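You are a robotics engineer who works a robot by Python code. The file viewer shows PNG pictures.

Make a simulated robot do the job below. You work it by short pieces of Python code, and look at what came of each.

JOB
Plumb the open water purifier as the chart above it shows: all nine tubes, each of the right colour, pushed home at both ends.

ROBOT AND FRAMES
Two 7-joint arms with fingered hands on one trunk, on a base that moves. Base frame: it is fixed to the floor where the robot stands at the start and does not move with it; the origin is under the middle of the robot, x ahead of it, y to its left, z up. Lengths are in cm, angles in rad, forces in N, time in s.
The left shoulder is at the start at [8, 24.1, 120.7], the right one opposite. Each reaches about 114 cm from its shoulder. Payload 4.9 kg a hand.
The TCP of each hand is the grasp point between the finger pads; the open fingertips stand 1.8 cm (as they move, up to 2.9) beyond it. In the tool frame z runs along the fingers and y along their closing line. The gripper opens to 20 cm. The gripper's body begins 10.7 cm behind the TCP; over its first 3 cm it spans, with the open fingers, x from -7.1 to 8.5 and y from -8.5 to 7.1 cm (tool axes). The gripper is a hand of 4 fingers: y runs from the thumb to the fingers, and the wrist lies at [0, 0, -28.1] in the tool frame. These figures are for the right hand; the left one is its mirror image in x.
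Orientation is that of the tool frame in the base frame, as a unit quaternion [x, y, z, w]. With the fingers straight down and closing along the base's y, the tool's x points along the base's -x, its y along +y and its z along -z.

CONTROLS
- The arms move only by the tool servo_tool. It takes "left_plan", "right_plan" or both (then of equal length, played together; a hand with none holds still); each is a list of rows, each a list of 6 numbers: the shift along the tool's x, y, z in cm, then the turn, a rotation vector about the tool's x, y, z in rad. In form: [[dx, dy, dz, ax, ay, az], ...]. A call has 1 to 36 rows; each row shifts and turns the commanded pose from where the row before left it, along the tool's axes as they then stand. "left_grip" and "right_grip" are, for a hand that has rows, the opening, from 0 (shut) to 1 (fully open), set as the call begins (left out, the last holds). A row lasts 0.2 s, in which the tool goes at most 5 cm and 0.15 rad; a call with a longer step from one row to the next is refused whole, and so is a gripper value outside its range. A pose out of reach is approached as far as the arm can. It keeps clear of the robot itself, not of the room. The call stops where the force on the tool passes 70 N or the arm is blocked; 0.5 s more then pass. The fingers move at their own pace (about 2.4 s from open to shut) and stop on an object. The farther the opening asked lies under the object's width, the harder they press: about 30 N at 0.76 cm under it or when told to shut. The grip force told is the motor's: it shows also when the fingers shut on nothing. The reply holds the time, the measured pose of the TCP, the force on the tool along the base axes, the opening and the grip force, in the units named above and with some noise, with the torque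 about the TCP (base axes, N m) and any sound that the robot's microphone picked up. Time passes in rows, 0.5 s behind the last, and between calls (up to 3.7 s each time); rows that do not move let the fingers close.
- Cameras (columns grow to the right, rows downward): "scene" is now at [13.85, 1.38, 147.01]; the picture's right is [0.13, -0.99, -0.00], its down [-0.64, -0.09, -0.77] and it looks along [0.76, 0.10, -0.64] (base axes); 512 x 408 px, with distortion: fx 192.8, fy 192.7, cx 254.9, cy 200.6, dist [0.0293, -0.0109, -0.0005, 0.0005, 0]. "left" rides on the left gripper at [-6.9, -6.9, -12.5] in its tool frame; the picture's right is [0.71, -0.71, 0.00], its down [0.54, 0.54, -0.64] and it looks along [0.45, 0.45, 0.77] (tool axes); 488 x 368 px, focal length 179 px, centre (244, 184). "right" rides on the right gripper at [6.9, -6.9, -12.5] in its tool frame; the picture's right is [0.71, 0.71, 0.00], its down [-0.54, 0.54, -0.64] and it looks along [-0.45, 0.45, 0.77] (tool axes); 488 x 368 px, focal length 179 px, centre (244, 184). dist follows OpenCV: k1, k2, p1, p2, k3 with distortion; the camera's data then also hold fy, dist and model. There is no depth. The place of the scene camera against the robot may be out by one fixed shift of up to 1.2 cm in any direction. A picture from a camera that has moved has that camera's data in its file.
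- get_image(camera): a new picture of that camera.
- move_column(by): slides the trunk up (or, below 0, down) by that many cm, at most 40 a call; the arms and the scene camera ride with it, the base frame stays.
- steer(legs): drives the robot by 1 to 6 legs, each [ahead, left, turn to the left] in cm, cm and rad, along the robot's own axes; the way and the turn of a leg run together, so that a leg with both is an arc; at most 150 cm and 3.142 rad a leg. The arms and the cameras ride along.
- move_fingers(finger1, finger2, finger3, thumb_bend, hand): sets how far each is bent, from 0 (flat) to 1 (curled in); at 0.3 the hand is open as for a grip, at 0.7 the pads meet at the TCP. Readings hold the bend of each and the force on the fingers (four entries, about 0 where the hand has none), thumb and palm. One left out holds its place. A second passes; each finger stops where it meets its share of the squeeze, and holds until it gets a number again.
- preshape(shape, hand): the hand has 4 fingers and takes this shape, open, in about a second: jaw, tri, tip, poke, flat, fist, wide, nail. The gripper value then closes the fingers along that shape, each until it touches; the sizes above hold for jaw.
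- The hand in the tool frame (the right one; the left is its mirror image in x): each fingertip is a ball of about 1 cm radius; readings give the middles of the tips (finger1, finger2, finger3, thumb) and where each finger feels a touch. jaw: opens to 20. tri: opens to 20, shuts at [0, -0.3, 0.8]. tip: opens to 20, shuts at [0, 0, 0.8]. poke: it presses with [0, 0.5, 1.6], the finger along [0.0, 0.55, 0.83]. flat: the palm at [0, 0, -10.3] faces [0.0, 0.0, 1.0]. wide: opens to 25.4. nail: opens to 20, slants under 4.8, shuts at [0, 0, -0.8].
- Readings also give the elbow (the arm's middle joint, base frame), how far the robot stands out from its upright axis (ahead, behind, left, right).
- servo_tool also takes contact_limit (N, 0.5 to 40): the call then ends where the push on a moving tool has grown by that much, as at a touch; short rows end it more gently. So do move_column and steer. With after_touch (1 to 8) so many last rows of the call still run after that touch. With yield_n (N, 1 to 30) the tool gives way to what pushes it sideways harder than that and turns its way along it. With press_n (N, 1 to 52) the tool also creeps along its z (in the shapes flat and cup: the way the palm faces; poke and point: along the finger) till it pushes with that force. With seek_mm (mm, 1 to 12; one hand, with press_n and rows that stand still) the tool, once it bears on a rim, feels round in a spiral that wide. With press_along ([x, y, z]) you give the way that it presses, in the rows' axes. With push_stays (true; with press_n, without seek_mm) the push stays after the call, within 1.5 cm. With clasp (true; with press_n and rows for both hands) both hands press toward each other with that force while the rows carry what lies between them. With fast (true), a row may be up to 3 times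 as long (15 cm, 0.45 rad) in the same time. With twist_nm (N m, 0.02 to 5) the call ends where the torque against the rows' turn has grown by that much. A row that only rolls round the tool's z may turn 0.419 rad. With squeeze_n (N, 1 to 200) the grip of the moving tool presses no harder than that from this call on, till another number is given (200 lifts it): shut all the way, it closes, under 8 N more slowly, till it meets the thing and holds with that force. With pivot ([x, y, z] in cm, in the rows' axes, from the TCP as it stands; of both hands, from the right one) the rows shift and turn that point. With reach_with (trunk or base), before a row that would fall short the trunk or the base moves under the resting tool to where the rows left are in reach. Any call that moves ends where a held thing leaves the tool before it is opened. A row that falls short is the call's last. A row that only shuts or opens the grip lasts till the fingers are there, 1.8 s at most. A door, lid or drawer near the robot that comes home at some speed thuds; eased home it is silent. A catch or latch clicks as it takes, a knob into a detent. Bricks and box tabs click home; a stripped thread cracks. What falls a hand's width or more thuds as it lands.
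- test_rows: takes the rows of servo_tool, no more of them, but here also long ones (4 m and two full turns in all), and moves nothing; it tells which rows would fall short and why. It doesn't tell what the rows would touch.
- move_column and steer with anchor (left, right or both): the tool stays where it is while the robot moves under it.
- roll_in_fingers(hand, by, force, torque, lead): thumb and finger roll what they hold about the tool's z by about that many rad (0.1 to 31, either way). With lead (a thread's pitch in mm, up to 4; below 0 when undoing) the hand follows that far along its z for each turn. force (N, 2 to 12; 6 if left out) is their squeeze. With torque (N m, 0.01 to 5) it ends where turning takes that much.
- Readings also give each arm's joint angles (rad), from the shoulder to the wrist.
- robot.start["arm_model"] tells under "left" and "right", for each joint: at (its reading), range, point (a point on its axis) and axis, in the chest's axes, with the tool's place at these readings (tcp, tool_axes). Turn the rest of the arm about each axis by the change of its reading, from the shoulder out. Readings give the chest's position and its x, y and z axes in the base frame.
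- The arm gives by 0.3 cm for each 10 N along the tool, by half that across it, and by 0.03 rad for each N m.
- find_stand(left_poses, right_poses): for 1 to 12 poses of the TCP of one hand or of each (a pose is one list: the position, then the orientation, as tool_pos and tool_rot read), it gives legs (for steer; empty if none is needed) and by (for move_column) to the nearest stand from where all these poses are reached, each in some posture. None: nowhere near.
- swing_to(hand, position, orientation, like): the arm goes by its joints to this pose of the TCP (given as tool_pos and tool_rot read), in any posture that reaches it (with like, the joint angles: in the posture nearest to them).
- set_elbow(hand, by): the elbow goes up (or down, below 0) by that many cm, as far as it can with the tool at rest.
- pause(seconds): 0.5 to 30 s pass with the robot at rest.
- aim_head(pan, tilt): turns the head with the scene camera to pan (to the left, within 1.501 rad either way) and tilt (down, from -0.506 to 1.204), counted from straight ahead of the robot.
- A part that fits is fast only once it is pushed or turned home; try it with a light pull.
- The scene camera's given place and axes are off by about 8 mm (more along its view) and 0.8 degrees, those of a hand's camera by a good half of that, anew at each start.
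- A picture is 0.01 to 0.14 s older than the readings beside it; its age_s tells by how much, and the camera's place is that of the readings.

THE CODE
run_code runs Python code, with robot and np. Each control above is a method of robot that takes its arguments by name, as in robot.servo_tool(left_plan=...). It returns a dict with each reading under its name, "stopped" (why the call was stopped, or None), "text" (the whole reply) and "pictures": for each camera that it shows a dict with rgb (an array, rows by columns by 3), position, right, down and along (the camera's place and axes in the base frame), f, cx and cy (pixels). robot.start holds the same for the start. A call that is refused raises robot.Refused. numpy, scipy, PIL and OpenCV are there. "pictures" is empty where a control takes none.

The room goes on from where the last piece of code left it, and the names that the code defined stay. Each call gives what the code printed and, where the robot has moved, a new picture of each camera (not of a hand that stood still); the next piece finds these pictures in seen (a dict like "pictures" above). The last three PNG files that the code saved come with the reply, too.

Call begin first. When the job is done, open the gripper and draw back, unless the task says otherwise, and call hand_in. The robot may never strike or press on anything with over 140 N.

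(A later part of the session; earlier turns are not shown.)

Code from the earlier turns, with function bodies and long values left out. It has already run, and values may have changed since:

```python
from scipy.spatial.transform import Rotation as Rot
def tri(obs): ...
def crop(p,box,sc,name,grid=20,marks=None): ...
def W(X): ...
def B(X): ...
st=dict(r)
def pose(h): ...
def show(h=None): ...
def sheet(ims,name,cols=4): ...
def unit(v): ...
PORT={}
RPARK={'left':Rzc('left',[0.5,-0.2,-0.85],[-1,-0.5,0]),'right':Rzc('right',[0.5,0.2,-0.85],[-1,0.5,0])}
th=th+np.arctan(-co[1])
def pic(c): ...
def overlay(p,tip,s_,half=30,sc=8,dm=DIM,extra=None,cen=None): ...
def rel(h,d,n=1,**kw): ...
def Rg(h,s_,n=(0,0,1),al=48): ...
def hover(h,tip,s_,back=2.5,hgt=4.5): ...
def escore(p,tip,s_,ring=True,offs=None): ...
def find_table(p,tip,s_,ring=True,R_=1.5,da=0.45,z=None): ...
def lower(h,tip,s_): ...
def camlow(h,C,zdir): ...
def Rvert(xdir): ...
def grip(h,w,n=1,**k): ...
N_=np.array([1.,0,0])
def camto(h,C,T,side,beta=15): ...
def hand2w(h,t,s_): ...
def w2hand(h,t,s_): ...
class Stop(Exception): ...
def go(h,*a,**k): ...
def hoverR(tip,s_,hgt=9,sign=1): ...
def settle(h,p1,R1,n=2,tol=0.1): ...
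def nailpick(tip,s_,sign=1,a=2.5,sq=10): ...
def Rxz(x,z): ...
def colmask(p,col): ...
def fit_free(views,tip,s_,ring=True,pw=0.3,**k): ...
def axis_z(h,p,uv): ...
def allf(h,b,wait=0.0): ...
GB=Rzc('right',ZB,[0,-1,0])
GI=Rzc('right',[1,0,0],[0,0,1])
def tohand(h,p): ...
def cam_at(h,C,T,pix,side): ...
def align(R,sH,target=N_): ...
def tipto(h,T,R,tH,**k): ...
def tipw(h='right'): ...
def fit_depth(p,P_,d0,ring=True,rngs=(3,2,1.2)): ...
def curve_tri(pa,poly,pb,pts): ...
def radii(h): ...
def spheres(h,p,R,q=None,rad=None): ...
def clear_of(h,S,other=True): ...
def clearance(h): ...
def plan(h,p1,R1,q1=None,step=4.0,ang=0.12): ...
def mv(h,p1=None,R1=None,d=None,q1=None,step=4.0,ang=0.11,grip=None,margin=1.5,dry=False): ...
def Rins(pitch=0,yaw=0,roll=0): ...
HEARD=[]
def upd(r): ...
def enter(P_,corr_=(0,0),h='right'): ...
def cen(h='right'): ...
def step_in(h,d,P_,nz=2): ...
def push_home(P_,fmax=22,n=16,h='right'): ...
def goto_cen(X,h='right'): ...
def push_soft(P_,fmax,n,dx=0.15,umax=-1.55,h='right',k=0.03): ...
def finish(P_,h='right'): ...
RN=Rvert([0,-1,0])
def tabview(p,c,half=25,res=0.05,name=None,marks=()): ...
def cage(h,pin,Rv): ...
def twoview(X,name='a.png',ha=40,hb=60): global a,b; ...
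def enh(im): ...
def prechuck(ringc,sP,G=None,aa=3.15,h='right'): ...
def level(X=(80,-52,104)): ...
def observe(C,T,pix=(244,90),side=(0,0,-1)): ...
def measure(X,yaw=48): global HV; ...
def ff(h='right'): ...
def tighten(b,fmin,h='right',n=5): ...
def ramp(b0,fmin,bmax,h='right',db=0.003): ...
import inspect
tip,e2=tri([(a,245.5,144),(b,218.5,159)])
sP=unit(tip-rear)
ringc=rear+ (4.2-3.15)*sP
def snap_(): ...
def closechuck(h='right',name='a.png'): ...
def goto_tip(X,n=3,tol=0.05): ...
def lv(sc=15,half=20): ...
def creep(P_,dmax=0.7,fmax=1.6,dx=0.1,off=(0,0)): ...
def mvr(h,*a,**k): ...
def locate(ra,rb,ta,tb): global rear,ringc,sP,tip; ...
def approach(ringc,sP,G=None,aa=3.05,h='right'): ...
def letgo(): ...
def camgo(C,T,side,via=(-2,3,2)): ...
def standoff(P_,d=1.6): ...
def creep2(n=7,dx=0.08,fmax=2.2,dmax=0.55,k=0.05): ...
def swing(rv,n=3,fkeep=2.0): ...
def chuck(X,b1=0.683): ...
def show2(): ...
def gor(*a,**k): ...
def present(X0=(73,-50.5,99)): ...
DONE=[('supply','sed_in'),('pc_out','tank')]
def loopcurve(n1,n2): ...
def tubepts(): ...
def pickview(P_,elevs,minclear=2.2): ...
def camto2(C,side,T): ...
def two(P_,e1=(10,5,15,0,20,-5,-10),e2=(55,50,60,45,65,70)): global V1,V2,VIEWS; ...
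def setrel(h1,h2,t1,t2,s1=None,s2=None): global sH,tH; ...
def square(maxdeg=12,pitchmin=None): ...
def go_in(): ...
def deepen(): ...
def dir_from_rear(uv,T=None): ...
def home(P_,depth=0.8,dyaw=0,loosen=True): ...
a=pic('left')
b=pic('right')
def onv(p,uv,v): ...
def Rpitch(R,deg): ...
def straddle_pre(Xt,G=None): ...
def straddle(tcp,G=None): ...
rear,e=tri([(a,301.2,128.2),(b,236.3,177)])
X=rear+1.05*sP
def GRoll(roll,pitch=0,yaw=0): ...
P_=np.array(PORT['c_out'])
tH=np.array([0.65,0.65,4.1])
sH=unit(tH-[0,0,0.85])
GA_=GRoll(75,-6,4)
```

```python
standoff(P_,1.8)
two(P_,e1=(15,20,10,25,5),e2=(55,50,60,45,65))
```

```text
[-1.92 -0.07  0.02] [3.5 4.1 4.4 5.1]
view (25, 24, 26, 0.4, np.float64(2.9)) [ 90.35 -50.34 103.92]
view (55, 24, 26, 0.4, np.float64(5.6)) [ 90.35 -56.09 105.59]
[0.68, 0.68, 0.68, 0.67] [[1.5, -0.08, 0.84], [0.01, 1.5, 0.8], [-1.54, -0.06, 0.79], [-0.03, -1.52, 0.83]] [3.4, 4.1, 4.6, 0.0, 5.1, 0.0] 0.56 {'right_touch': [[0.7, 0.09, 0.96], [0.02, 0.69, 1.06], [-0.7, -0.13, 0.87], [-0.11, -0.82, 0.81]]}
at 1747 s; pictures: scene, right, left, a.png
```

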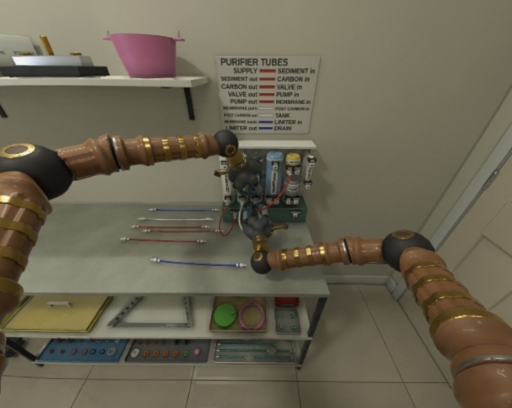

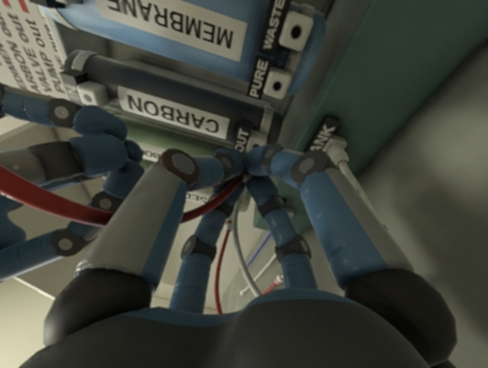

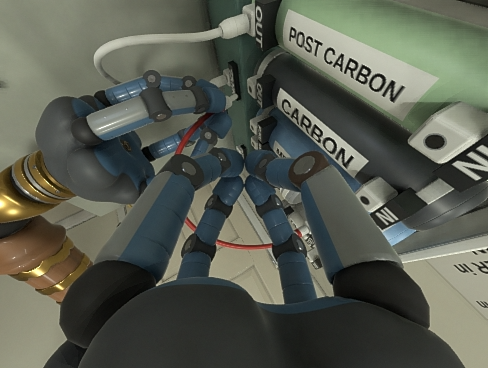

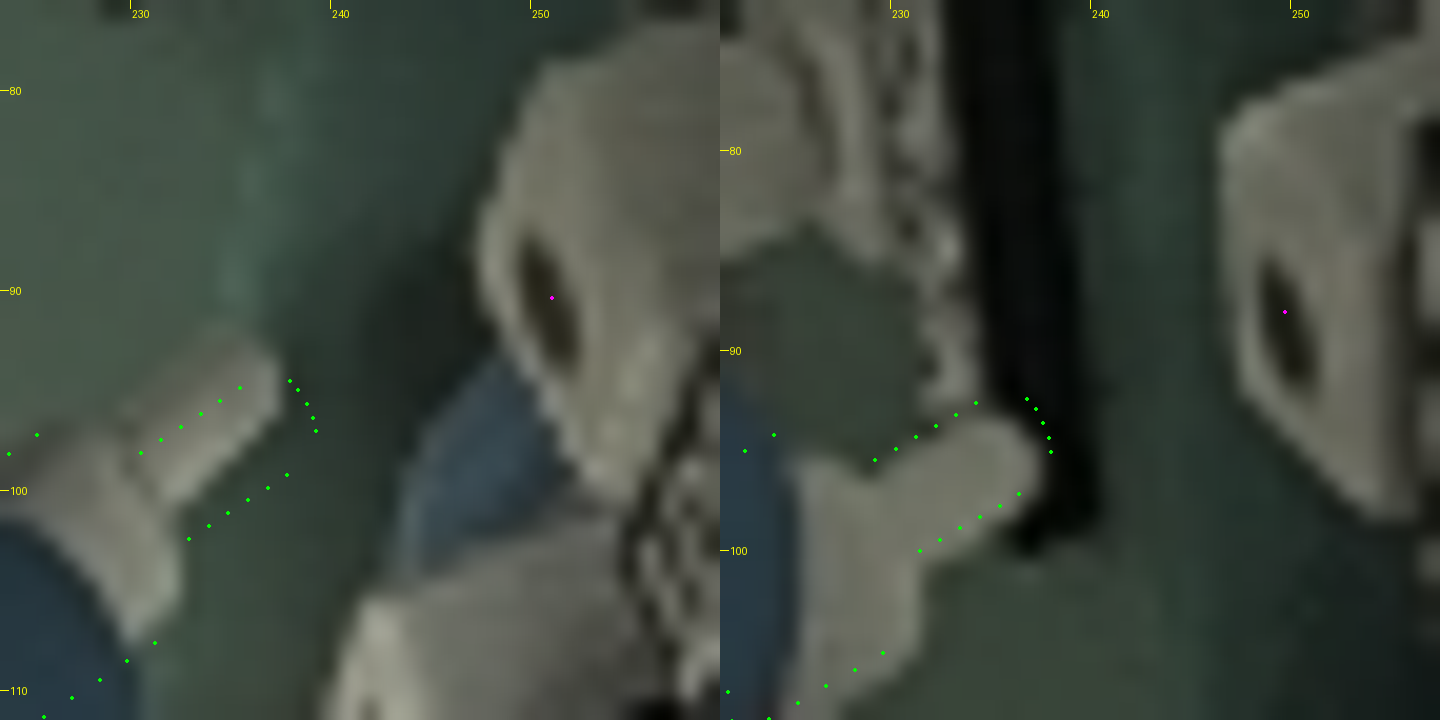

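```python
setrel((250.9,90.6),(249.9,88.8),(236,94.0),(235.9,95.6),(228.8,100.2),(228,99.8))
print(dir_from_rear((240.5,177.5)))
snap_().save('a.png')
```

```text
hole [ 0.03 -0.13 -0.04] [array([ 0., -0.]), array([-0.,  0.])] tip-hole [-1.83 -0.54 -0.59] [array([ 0., -0.]), array([-0.,  0.])] model [-1.9  -0.07 -0.  ]
dir [ 0.93 -0.16 -0.33] [array([-0.1,  0. ]), array([ 0.1, -0. ])] by centre [ 0.94 -0.13 -0.32]
[1.35 0.92 4.07] [0.39 0.25 0.88] [ 0.94 -0.15 -0.32]
[ 0.91 -0.21 -0.37]
at 1747 s; pictures: a.png
```

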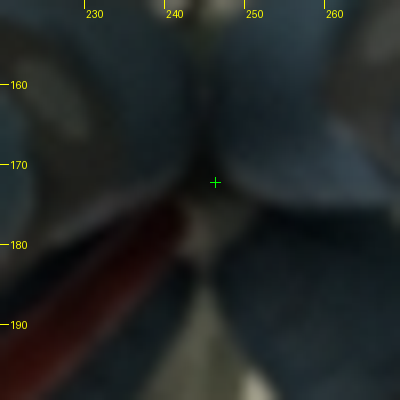

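```python
def bestR(rolls,pmax=-12):
    out=[]
    for r in rolls:
        R=GRoll(r); s=R@sH; pitch=max(np.degrees(np.arctan2(s[2],s[0])),pmax); R=GRoll(r,pitch); s=R@sH
        R=GRoll(r,pitch,-np.degrees(np.arctan2(s[1],s[0]))); out.append(R); print(r,round(pitch,1),R[:,2],R@sH)
    return out
GA_=bestR([45,50,55])[0]
mv('left',d=[-2,5,3],step=2)
mv('right',P_+[-3,0,0.5]-pose('right')[1]@tH,step=1,margin=0.3)
mv('right',P_+[-3,0,0.5]-GA_@tH,GA_,dry=True)
mvr('right',P_+[-3,0,0.5]-GA_@tH,GA_,step=1,ang=0.06,margin=0.8)
mvr('right',P_+[-1.5,0,0]-GA_@tH,GA_,step=0.7,margin=0.5); upd(robot.pause(seconds=0.5)); print(W(st['right_mean force']),ff())
two(P_,e1=(15,20,10,25,5),e2=(55,50,60,45,65))
```

```text
45 -12 [0.9  0.38 0.21] [ 1.    0.   -0.06]
50 -12 [0.91 0.36 0.21] [ 1.    0.   -0.09]
55 -12 [0.92 0.34 0.21] [ 0.99  0.   -0.12]
[ 0.58  1.38 -2.13  1.71 -0.89 -1.1  -0.84] {'table': np.float64(3.6), 'shelf': np.float64(42.9), 'pur': np.float64(4.7), 'wall': np.float64(22.0), 'hand': np.float64(7.6)} None
[-0.08  0.03 -0.18] [3.3 4.1 4.4 5. ]
view (25, 24, 26, 0.4, np.float64(2.9)) [ 90.35 -50.34 103.92]
view (55, 24, 26, 0.4, np.float64(5.6)) [ 90.35 -56.09 105.59]
[0.68, 0.68, 0.68, 0.67] [[1.5, -0.08, 0.84], [0.01, 1.5, 0.8], [-1.54, -0.06, 0.79], [-0.03, -1.52, 0.83]] [3.5, 4.1, 4.5, 0.1, 4.9, 0.1] 0.56 {'right_touch': [[0.88, 0.07, 1.06], [0.03, 0.7, 1.05], [-0.8, -0.1, 0.75], [-0.11, -0.81, 0.77]]}
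at 1758 s; pictures: scene, right, a.png
```

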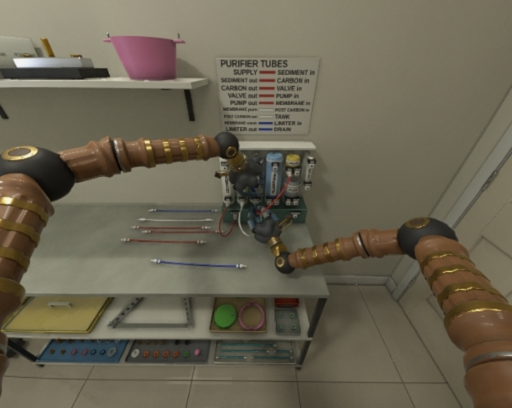

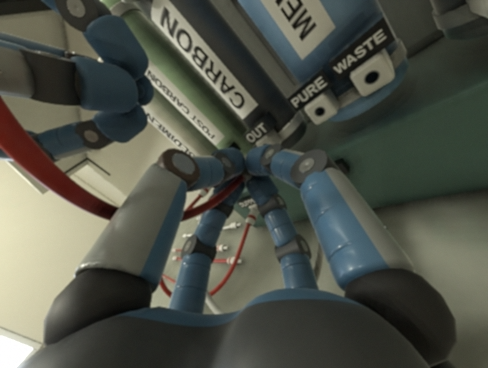

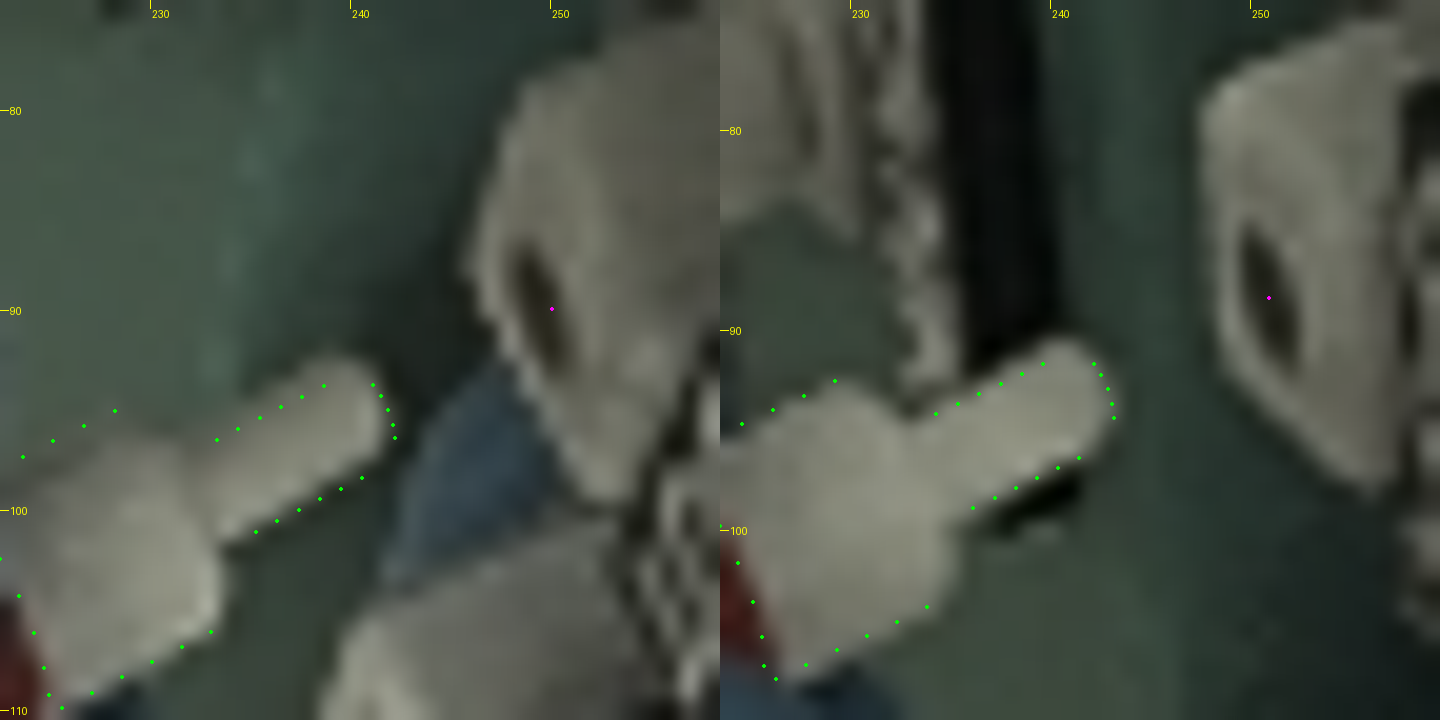

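```python
setrel((249.5,90.2),(251,88.5),(240.3,94.7),(241.9,93.2),(231.5,99.6),(233,97.7))
square(pitchmin=-0.02); go_in()
```

```text
hole [-0.03 -0.02 -0.  ] [array([ 0.3, -0.1]), array([-0.3,  0.2])] tip-hole [-1.37 -0.1   0.03] [array([ 0.3, -0.1]), array([-0.2,  0.1])] model [-1.4  -0.03  0.17]
dir [ 1.   0.  -0.1] [array([ 0.2, -0.1]), array([-0.2,  0.1])] by centre [ 0.99  0.   -0.1 ]
[1.42 1.06 4.04] [0.39 0.29 0.87] [ 1.   0.  -0.1]
tip [-0.4   0.01 -0.1 ]
[-0.37  0.04  0.06] [-0.05 -0.13 -0.23] [3.4 4.  4.4 5. ]
[-0.2  -0.06 -0.13] [0.25 0.3  0.01] [3.4 4.2 4.5 5. ]
[-0.07  0.06 -0.02] [-0.02  0.09 -0.17] [3.4 4.1 4.4 5. ]
[ 0.04  0.07 -0.08] [ 0.04  0.31 -0.16] [3.4 4.1 4.5 5. ]
[ 0.24  0.06 -0.14] [-0.24  0.07 -0.17] [3.5 4.  4.6 5.1]
[ 0.24  0.06 -0.14] [ 0.19 -0.23  0.05] [3.4 4.1 4.5 5.1]
[ 0.32  0.04 -0.07] [ 0.07 -0.19 -0.3 ] [3.7 4.3 4.5 5. ]
[ 0.46 -0.07 -0.14] [-0.68  0.1  -0.36] [3.8 4.4 4.6 5.1]
[ 0.5  -0.08 -0.14] [-1.54 -0.3   0.1 ] [3.7 4.3 4.9 5.4]
at 1768 s; pictures: scene, right, a.png
```

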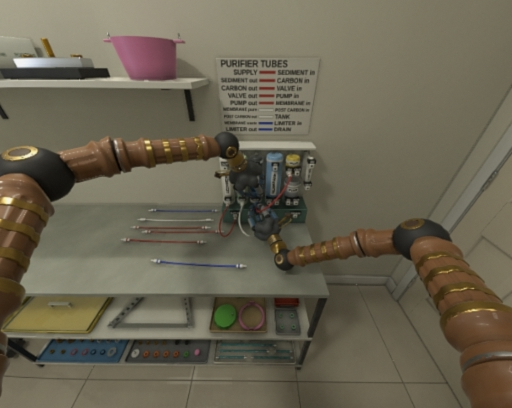

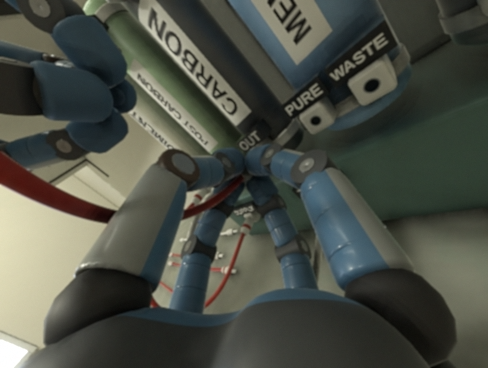

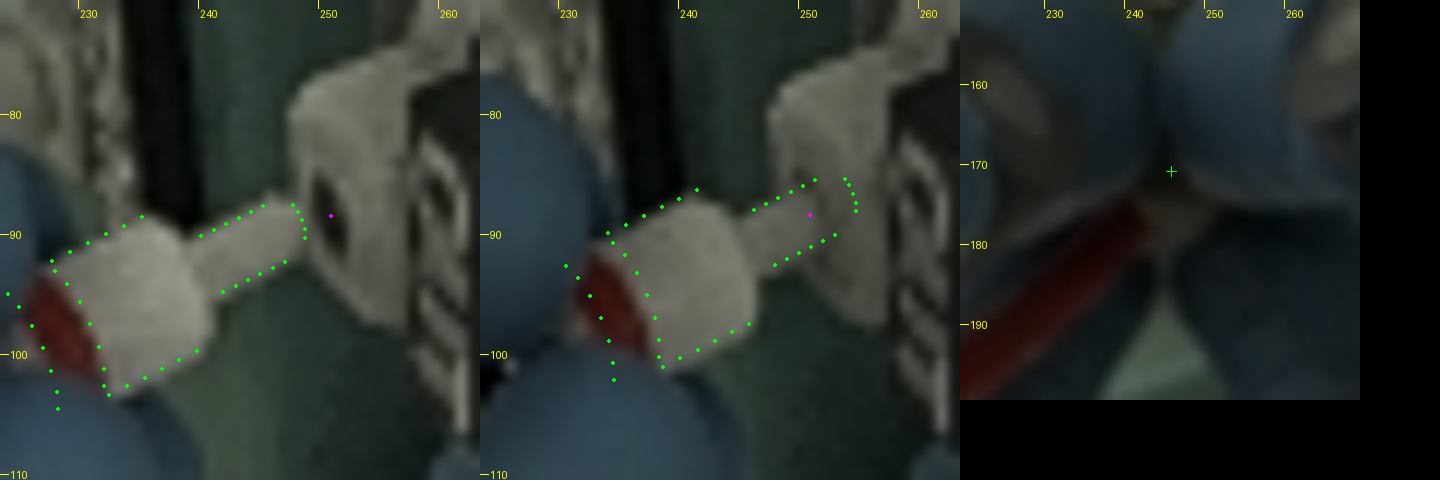

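```python
def deepen(dmax=0.85,fmax=7):
    HEARD.clear(); f0=ff().mean(); F=np.zeros(3); tight=False
    for i in range(12):
        lat=np.clip(F[1:]*0.04,-0.05,0.05)*(np.abs(F[1:])>0.4)
        p,R=pose('right'); row=[float(x) for x in R.T@np.array([0.09,lat[0],lat[1]])]+[0,0,0]
        upd(robot.servo_tool(right_plan=[row]+[[0]*6]*3))
        F=W(st.get('right_mean force',st['right_wrist_force'])); d=tipw()-P_; print(d,F,ff())
        if ff().mean()<0.6*f0 and not tight:
            allf('right',0.693,0.5); tight=True; print('slip, tightened',ff()); break
        if F[0]<-fmax or d[0]>dmax: break
    p=pic('left'); sc,dp=fit_depth(p,P_,0.6); print('fit',sc,dp)
    sheet([overlay(p,P_+[dp,0,0],N_,extra=[P_],cen=P_+[-1.3,0,0],half=20,sc=12),snap_()],'a.png',2)
    return dp
dp=deepen()
```

```text
[ 0.52  0.09 -0.05] [-2.59 -0.6   0.44] [4.2 4.3 4.9 5.7]
[ 0.57  0.07 -0.04] [-3.78 -0.53  0.04] [2.1 2.5 3.3 3.4]
[ 0.64 -0.09 -0.13] [-2.47  0.28 -0.92] [2.1 2.6 3.6 3.3]
[ 0.82 -0.04 -0.15] [-1.88 -0.23 -0.82] [3.  2.8 3.7 2.2]
[ 0.85 -0.05 -0.17] [-2.41  0.73 -0.55] [3.1 2.8 4.  2.5]
[ 0.97  0.03 -0.13] [-3.35 -0.26 -0.54] [3.7 2.8 4.  2.8]
fit 20.103412583816883 0.6499999999999998
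at 1774 s; pictures: scene, right, a.png
```

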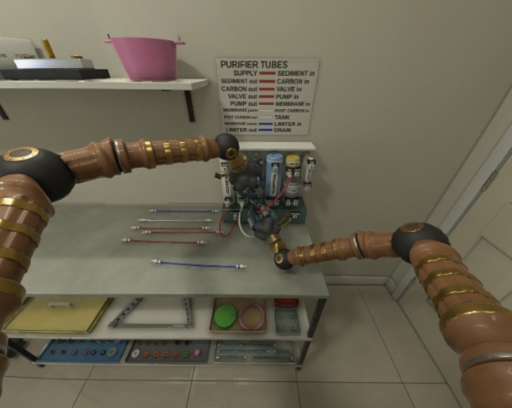

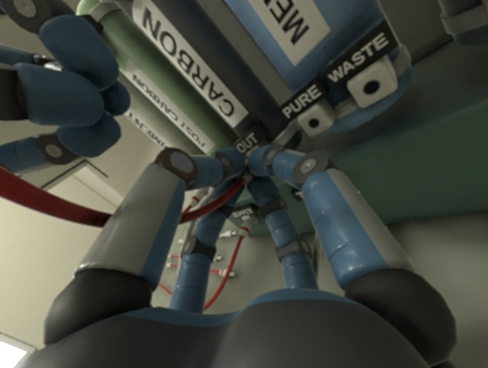

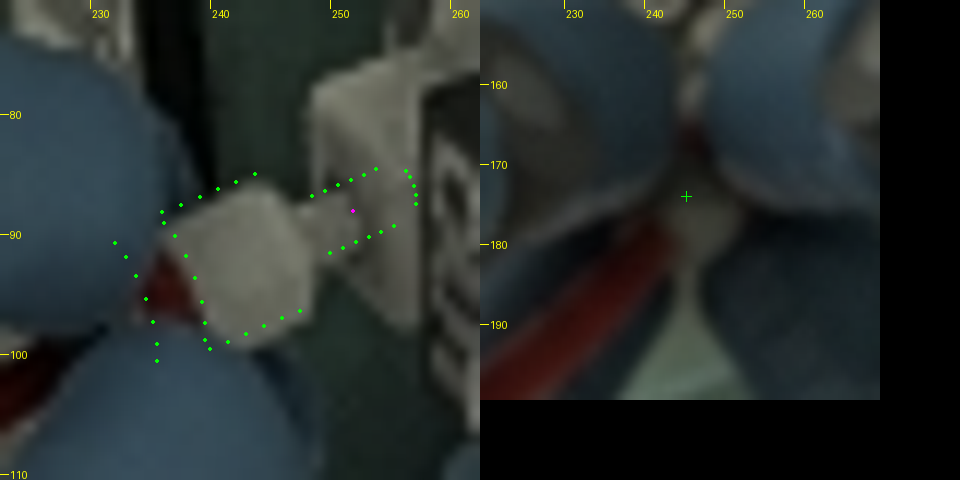

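```python
def more(n=4,b=0.694):
    allf('right',b,0.5); print(ff(),radii('right'))
    d,F=creep2(n,dx=0.1,fmax=6.5,dmax=9,k=0.04)
    p=pic('left'); sc,dp=fit_depth(p,P_,0.8); print('fit',sc,dp)
    sheet([overlay(p,P_+[dp,0,0],N_,extra=[P_],cen=P_+[-1.3,0,0],half=20,sc=12),snap_()],'a.png',2); return dp
dp=more()
```

```text
[3.5 3.7 2.7 3.5] [1.48 1.62 1.61 1.39]
[ 0.99 -0.   -0.31] [-3.26 -0.31 -1.17] [5.7 7.3 6.2 4.7]
[ 1.3  -0.16 -0.08] [-4.71 -0.64 -2.07] [4.6 9.8 7.5 6.1]
[ 1.48 -0.15 -0.3 ] [-3.88 -0.11 -1.8 ] [1.7 5.  1.1 4. ]
[ 1.49 -0.04 -0.34] [-2.28  0.26 -2.27] [2.1 3.8 3.5 4.4]
fit 17.535912181055824 1.3
at 1781 s; pictures: scene, right, a.png
```

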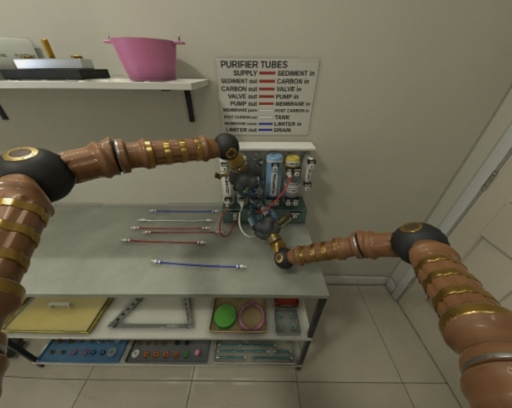

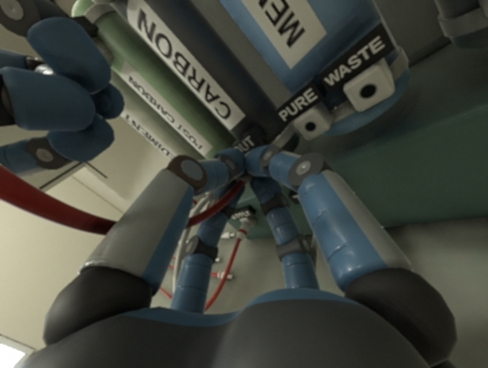

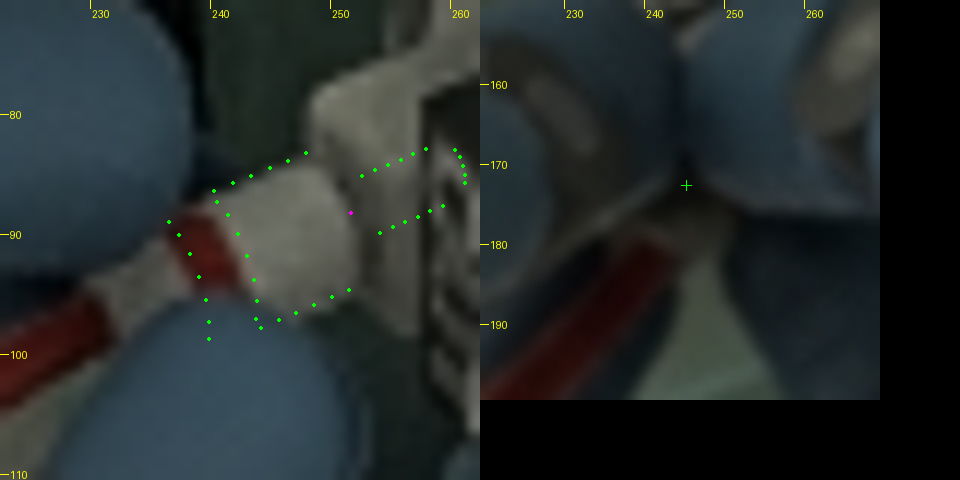

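```python
def home(P_,depth=0.8,rv=None,loosen=True):
    if loosen: allf('right',0.668,0.5)
    X=P_+[-(4.05-depth),0,0.03]
    c=cen(); rel('right',[0,X[1]-c[1],X[2]-c[2]],1)
    if rv is not None:
        p,R=pose('right'); Rn=Rot.from_rotvec(np.radians(rv)).as_matrix()@R; gor('right',X-Rn@np.array([0,0,0.85]),Rn,step=0.4)
    goto_cen(X); goto_cen(X); upd(robot.pause(seconds=0.5)); ims=[snap_(),lv(sc=10)]
    HEARD.clear()
    allf('right',0.71,0.8); F=W(st['right_mean force']); print(ff(),radii('right'),F,HEARD); ims.append(snap_())
    if ff().min()>3 and not HEARD: F=push_soft(P_,20,12,dx=0.15,umax=-2.1)
    ims.append(lv(sc=10)); print(HEARD)
    sheet(ims,'a.png',4)
    if HEARD: return wrapup()
    return False
def wrapup():
    ok=finish(P_); print('held',ok)
    if ok:
        rel('right',[-1.5,0,0.1],3); rel('right',[-2,0,0.2],3); upd(robot.pause(seconds=0.5))
        p=pic('left'); print('fit',fit_depth(p,P_,1.4)); overlay(p,P_+[1.4,0,0],N_,extra=[P_],cen=P_+[-1.3,0,0],half=22,sc=10).save('b.png')
    return ok
ok=home(P_,1.15,rv=[0,6,-11])
```

```text
[ 8.9 11.5  8.9  9.5] [1.24 1.64 1.36 0.91] [-5.83 -1.53  0.79] []
[-3.14 -0.13  0.02] [-7.52 -1.58  1.02] [9.2, 11.6, 9.2, 10.3]
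heard snap
[-2.99 -0.11 -0.03] [-8.59 -1.3  -0.1 ] [6.5, 13.9, 6.5, 9.2]
['snap']
[-2.97 -0.15 -0.05] [-9.25 -1.26 -0.01] [6.5, 13.7, 6.9, 9.4]
[-2.94 -0.12 -0.03] [-11.14  -1.07   0.09] [6.6, 14.2, 7.2, 9.4]
[-3.   -0.25 -0.04] [-13.94  -1.47  -0.09] [12.5, 12.3, 8.0, 9.9]
[-3.03 -0.24 -0.02] [-8.94 -1.92  0.57] [11.1, 11.7, 7.0, 8.7]
[-2.97 -0.22  0.13] [-3.27 -1.54  0.39] [9.5, 11.0, 6.2, 7.0]
[-2.99 -0.23  0.16] [-0.88 -0.33 -0.75] [8.6, 11.1, 6.0, 5.9]
[-3.07 -0.16  0.23] [ 3.5   0.53 -0.76] [6.8, 8.5, 4.5, 3.5]
pull 3.498322623254346 moved -0.07092814265064362
held True
fit (np.float64(25.77845897230991), np.float64(1.6500000000000008))
at 1801 s; pictures: scene, right, a.png, b.png
```

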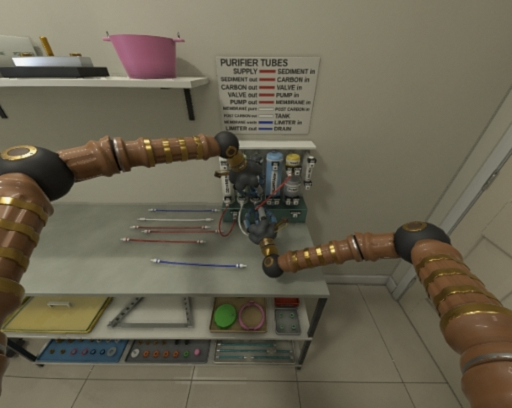

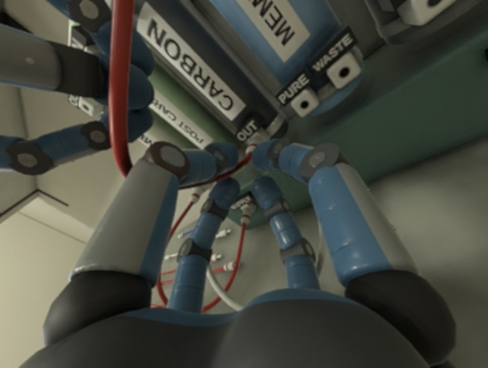

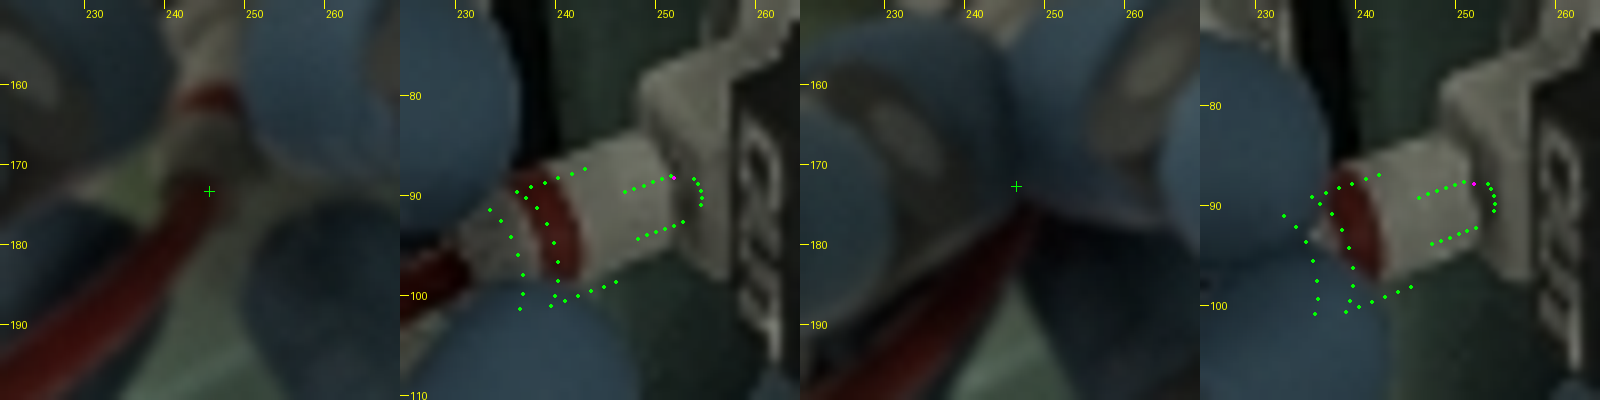

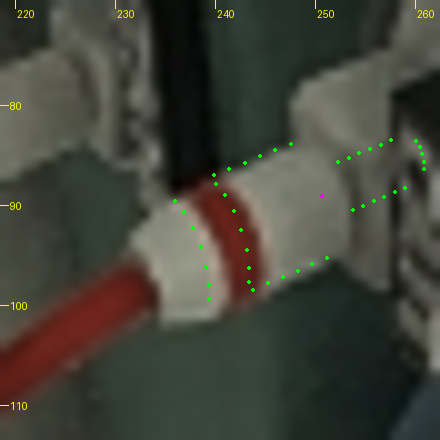

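```python
DONE.append(('v_in','c_out'))
mvr('left',d=[-5,8,6],step=2)
def retreat(d1=(-6,-1,0.5),d2=(-8,-3,2)):
    for d in (d1,d2):
        p,R=pose('right'); r=gor('right',p+np.array(d,float),R,step=1.0,contact_limit=6)
        if r['stopped'] and 'held' not in r['stopped']: raise Stop('snag '+r['stopped'])
retreat()
mvr('right',[66,-80,102],GB,step=3)
mvr('left',[78,-8,104],RN,step=3)
print(RPARK); print(robot.find_stand(left_poses=[list(B(np.array([101,-2,80.])))+list(Rot.from_matrix(Rot.from_rotvec([0,0,np.radians(21.16)]).as_matrix()@RN).as_quat())]))
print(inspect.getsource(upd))
crop(pic('scene'),(110,130,350,290),4,'c.png',grid=20)
```

```text
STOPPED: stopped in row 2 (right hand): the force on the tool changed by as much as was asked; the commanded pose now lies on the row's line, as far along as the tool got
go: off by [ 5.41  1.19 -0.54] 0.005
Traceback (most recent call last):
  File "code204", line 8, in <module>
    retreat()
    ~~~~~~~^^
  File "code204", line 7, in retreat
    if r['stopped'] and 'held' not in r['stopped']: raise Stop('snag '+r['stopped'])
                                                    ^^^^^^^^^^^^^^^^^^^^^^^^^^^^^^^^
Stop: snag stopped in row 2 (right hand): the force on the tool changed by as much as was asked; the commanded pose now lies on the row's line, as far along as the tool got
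at 1804 s; pictures: scene, right, left
```

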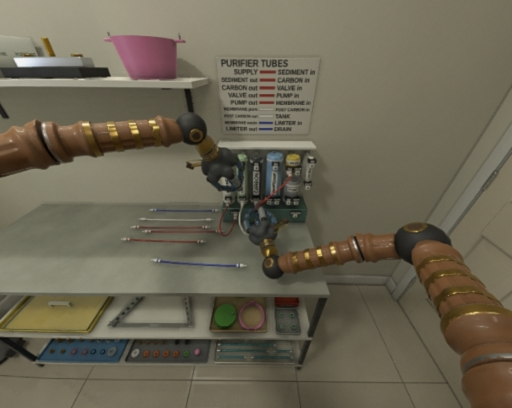

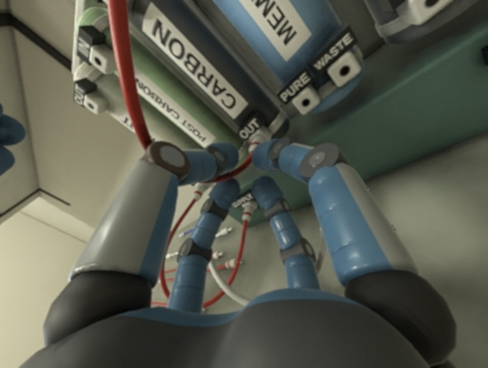

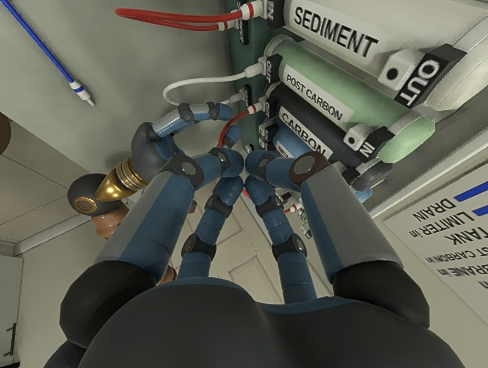

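```python
upd(robot.pause(seconds=0.5)); print(W(st['right_mean force']),ff())
def back(d,n,flim=4):
    for i in range(n):
        p,R=pose('right'); row=[float(x) for x in R.T@np.array(d,float)/n/3]+[0,0,0]
        r=upd(robot.servo_tool(right_plan=[row]*3+[[0]*6]*3)); F=W(st.get('right_mean force',st['right_wrist_force']))
        if np.linalg.norm(F)>1.2: print(i,F,ff())
        if np.linalg.norm(F)>flim: raise Stop('snag')
grip('right',6,3)
back([-5,-2,0],5); i0=crop(pic('right'),(40,0,400,300),2,None,grid=0)
back([-6,-3,1],4); i1=crop(pic('right'),(40,0,400,300),2,None,grid=0); sheet([i0,i1],'a.png',2)
```

```text
[-0.1  -0.32 -0.09] [0.  0.  0.1 0. ]
at 1818 s; pictures: scene, right, a.png
```

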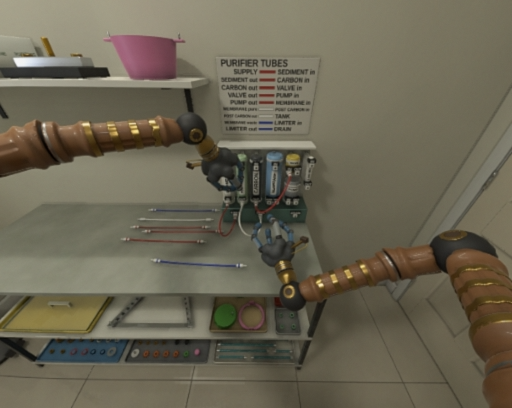

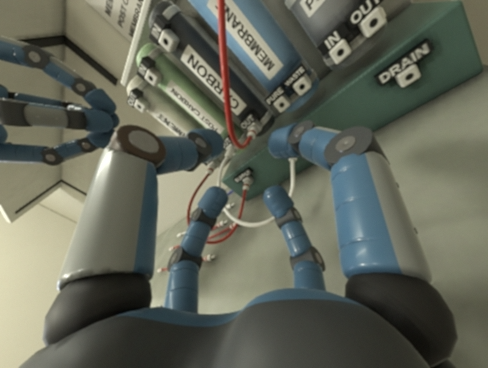

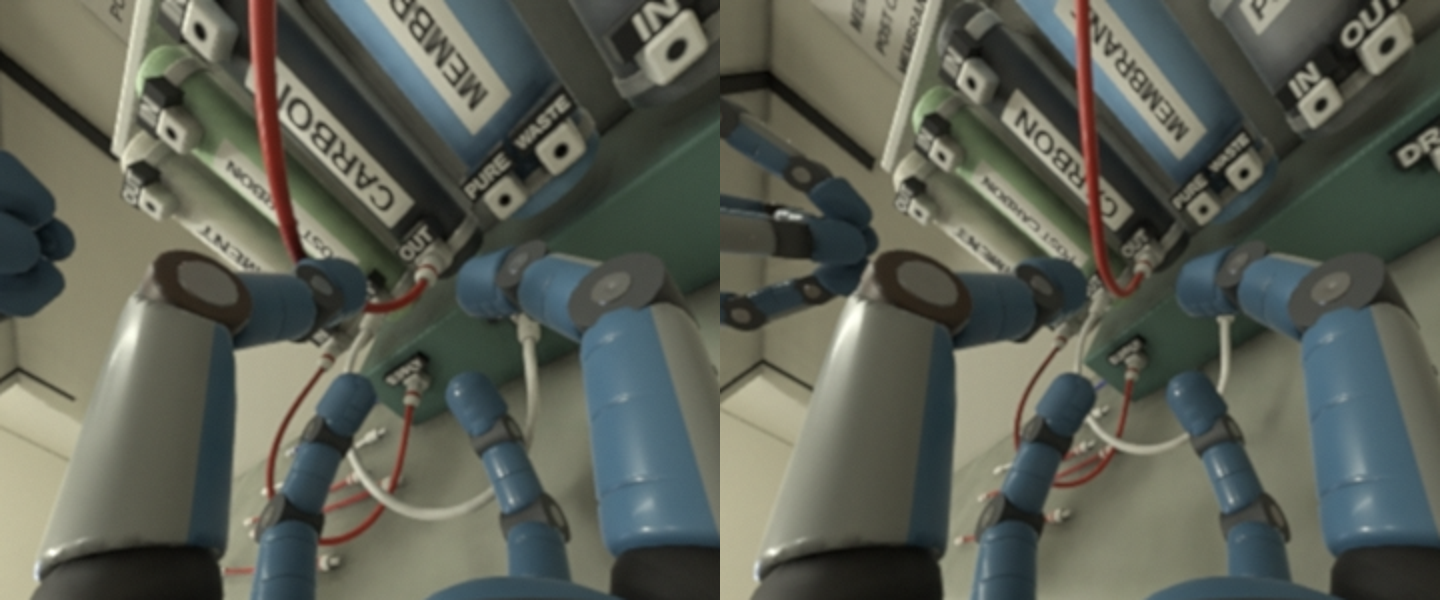

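```python
mvr('right',[72,-68,100],GRoll(70,30,0),step=3); mvr('right',[66,-84,102],GB,step=3)
mvr('left',[78,-8,104],RN,step=3)
print(RPARK); show('right'); show('left')
crop(pic('scene'),(110,130,350,290),4,'c.png',grid=20)
```

```text
{'left': array([[ 0.26,  0.83,  0.5 ],
       [ 0.96, -0.18, -0.2 ],
       [-0.08,  0.53, -0.84]]), 'right': array([[-0.26,  0.83,  0.5 ],
       [ 0.96,  0.18,  0.2 ],
       [ 0.08,  0.53, -0.84]])}
right p [ 66.11 -83.85 102.04] x [-0.59 -0.71 -0.38] y [-0.6   0.71 -0.38] z [ 0.54  0.   -0.84] F [-0.22 -0.02  0.4 ] w 6.14 ff 0.2 
   q [ 1.23  1.48 -1.37  2.41  1.14 -1.54 -1.22] elbow [  31.24 -120.24  117.02]
t 1826.3 base [  4.56 -55.32] 0.003 chest z 120.28
left p [ 77.75  -7.85 103.83] x [ 0.   -1.    0.01] y [-1. -0.  0.] z [-0.   -0.01 -1.  ] F [-0.37  0.14  0.  ] w 1.09 ff 0.0 
   q [ 1.04  1.83 -1.62  1.44 -1.3   1.55  0.39] elbow [ 37.67   4.35 131.66]
t 1826.3 base [  4.56 -55.32] 0.003 chest z 120.28
at 1826 s; pictures: scene, right, left, c.png
```

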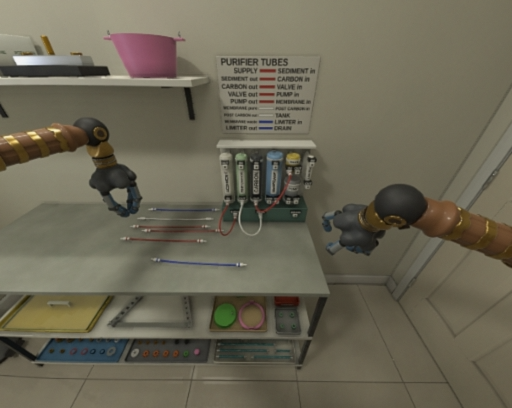

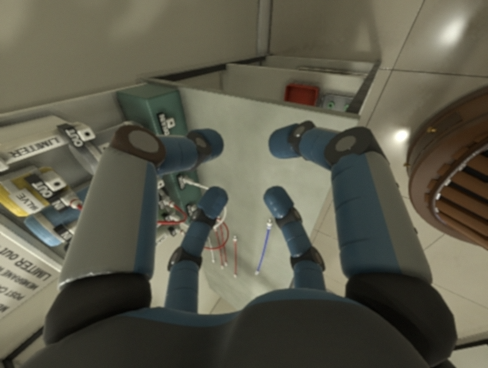

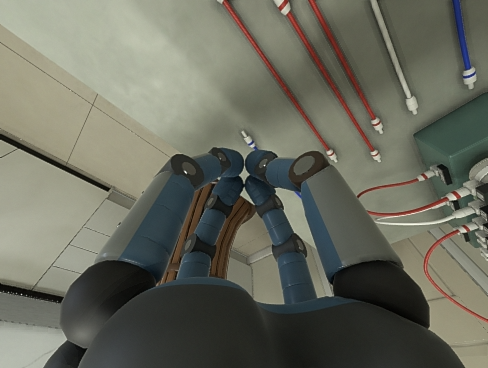

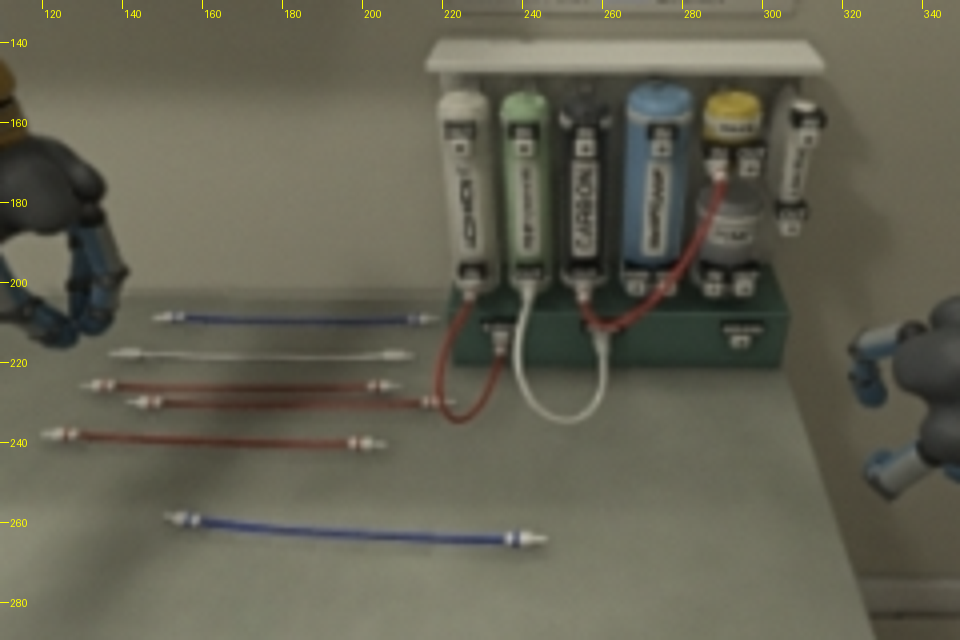

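```python
def basepos():
    b=st['robot x, y, heading']; return np.array([*W([b[0],b[1],0])[:2],b[2]-th])
def drive(u,v,**k):
    b=basepos(); c,s=np.cos(b[2]),np.sin(b[2]); du,dv=u-b[0],v-b[1]
    r=upd(robot.steer(legs=[[float(c*du+s*dv),float(-s*du+c*dv),0.0]],**k)); print('base',basepos(),r['stopped'])
mvr('left',[76,-4,96],RN,step=3)
drive(22,-55.3)
mvr('left',[96,-4,96],RN,step=3)
upd(robot.preshape(shape='nail',hand='left')); grip('left',2.2,3); show('left'); print(clearance('left'))
tabview(pic('left'),[97,-8],name='a.png')
```

```text
base [ 21.35 -54.88   0.01] None
left p [96.06 -3.98 96.18] x [ 0. -1. -0.] y [-1. -0. -0.] z [ 0.  0. -1.] F [ 0.08 -0.35 -0.2 ] w 2.19 ff 0.2 
   q [ 1.04  1.74 -1.7   1.39 -1.38  1.48  0.32] elbow [ 55.23   5.11 127.59]
t 1834.8 base [ 21.35 -54.89] 0.007 chest z 120.34
13.020112416637662
at 1835 s; pictures: scene, right, left, a.png
```

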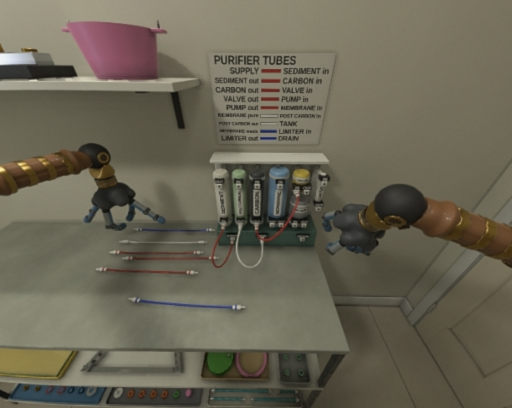

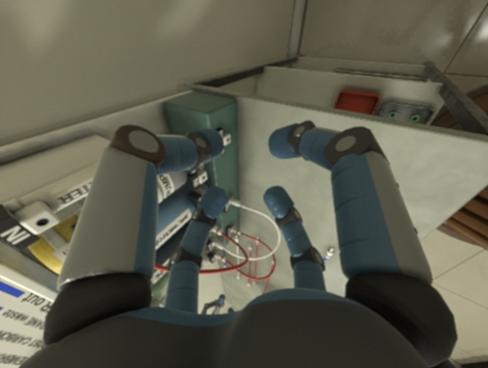

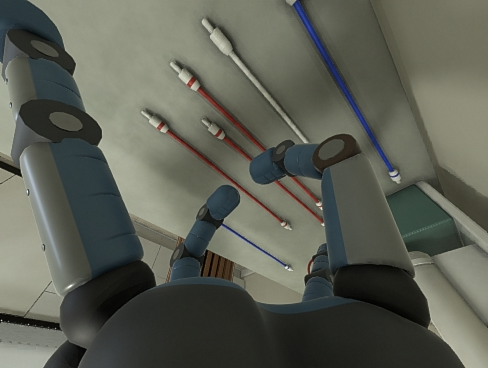

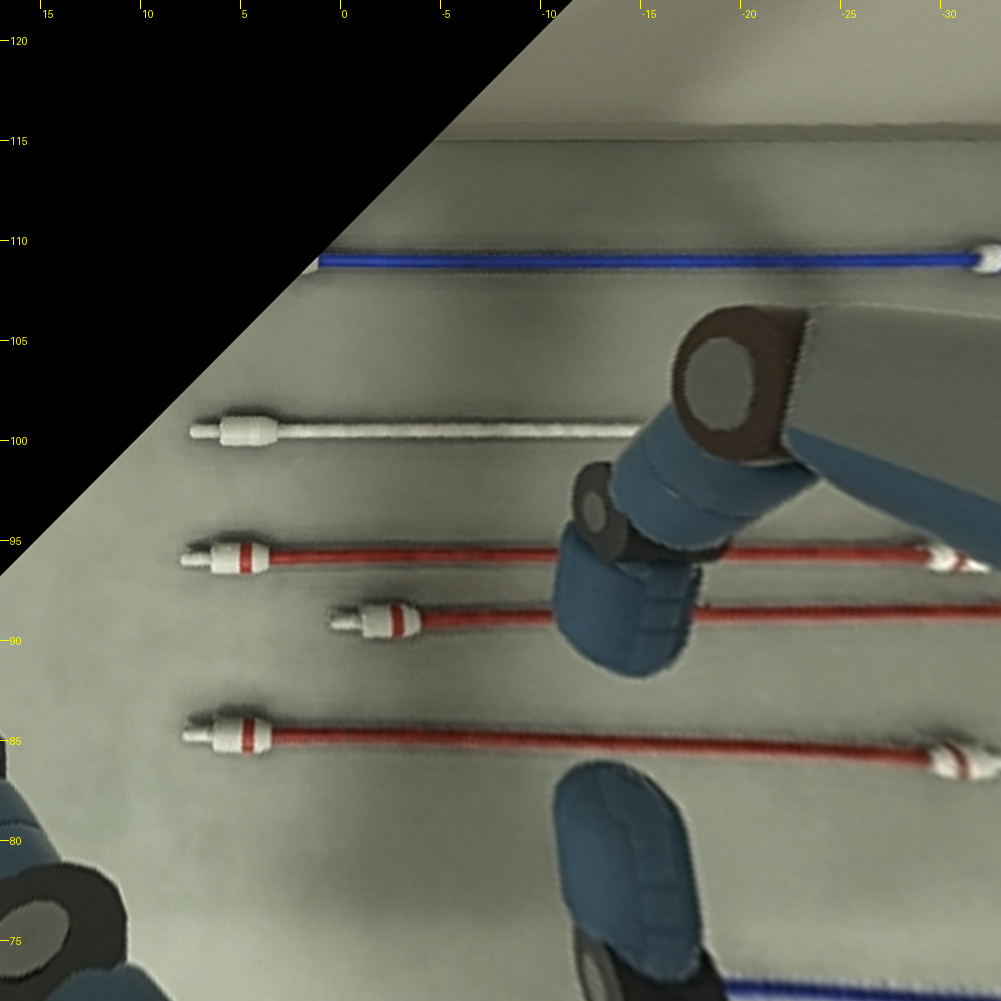

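```python
def fetch_far(u,v):
    cage('left',[u,v],RN); i0=crop(pic('left'),(120,60,370,260),2,None,grid=40)
    mvr('left',[u,v-7,95],RN,step=2)
    RT=Rpitch(RN,-35)
    mvr('left',[u-2,v-12,112],RT,step=2); mvr('left',[86,v-14,113],RT,step=2)
    i1=crop(pic('scene'),(60,120,300,320),2,None,grid=40); sheet([i0,i1],'b.png',2)
    drive(4.5,-55.3)
fetch_far(100.45,-2.5)
present()
twoview([72.8,-50,97.5],ha=25,hb=35)
```

```text
[100.55  -2.45  80.18]
[0.0, 0.71, 0.0, 0.61] [[-14.62, -0.02, -1.3], [0.0, 2.11, -0.82], [14.66, -0.03, -1.28], [-0.03, -1.98, -0.76]] [0.1, 0.5, 0.0, 0.0, 0.7, 0.0] 2.19 {'left_touch': [None, [0.03, 2.16, 0.17], None, [-0.02, -2.04, 0.24]]}
[100.49  -2.56  80.39]
[0.11, 0.74, 0.0, 0.65] [[-13.73, 0.02, -0.6], [-0.04, 0.99, -0.61], [14.25, 0.06, -0.89], [0.0, -0.88, -0.63]] [1.8, 0.0, 0.1, 0.0, 0.0, 0.0] 0.02 {'left_touch': [[-13.9, 0.0, 0.14], None, None, None]}
[0.27, 0.74, 0.26, 0.65] [[-11.48, -0.02, 0.58], [-0.04, 0.99, -0.61], [11.54, -0.03, 0.61], [0.0, -0.88, -0.63]] [0.0, 0.0, 0.0, 0.0, 0.0, 0.0] 0.02 {}
base [  4.81 -55.23   0.  ] None
at 1867 s; pictures: scene, right, left, b.png, a.png
```

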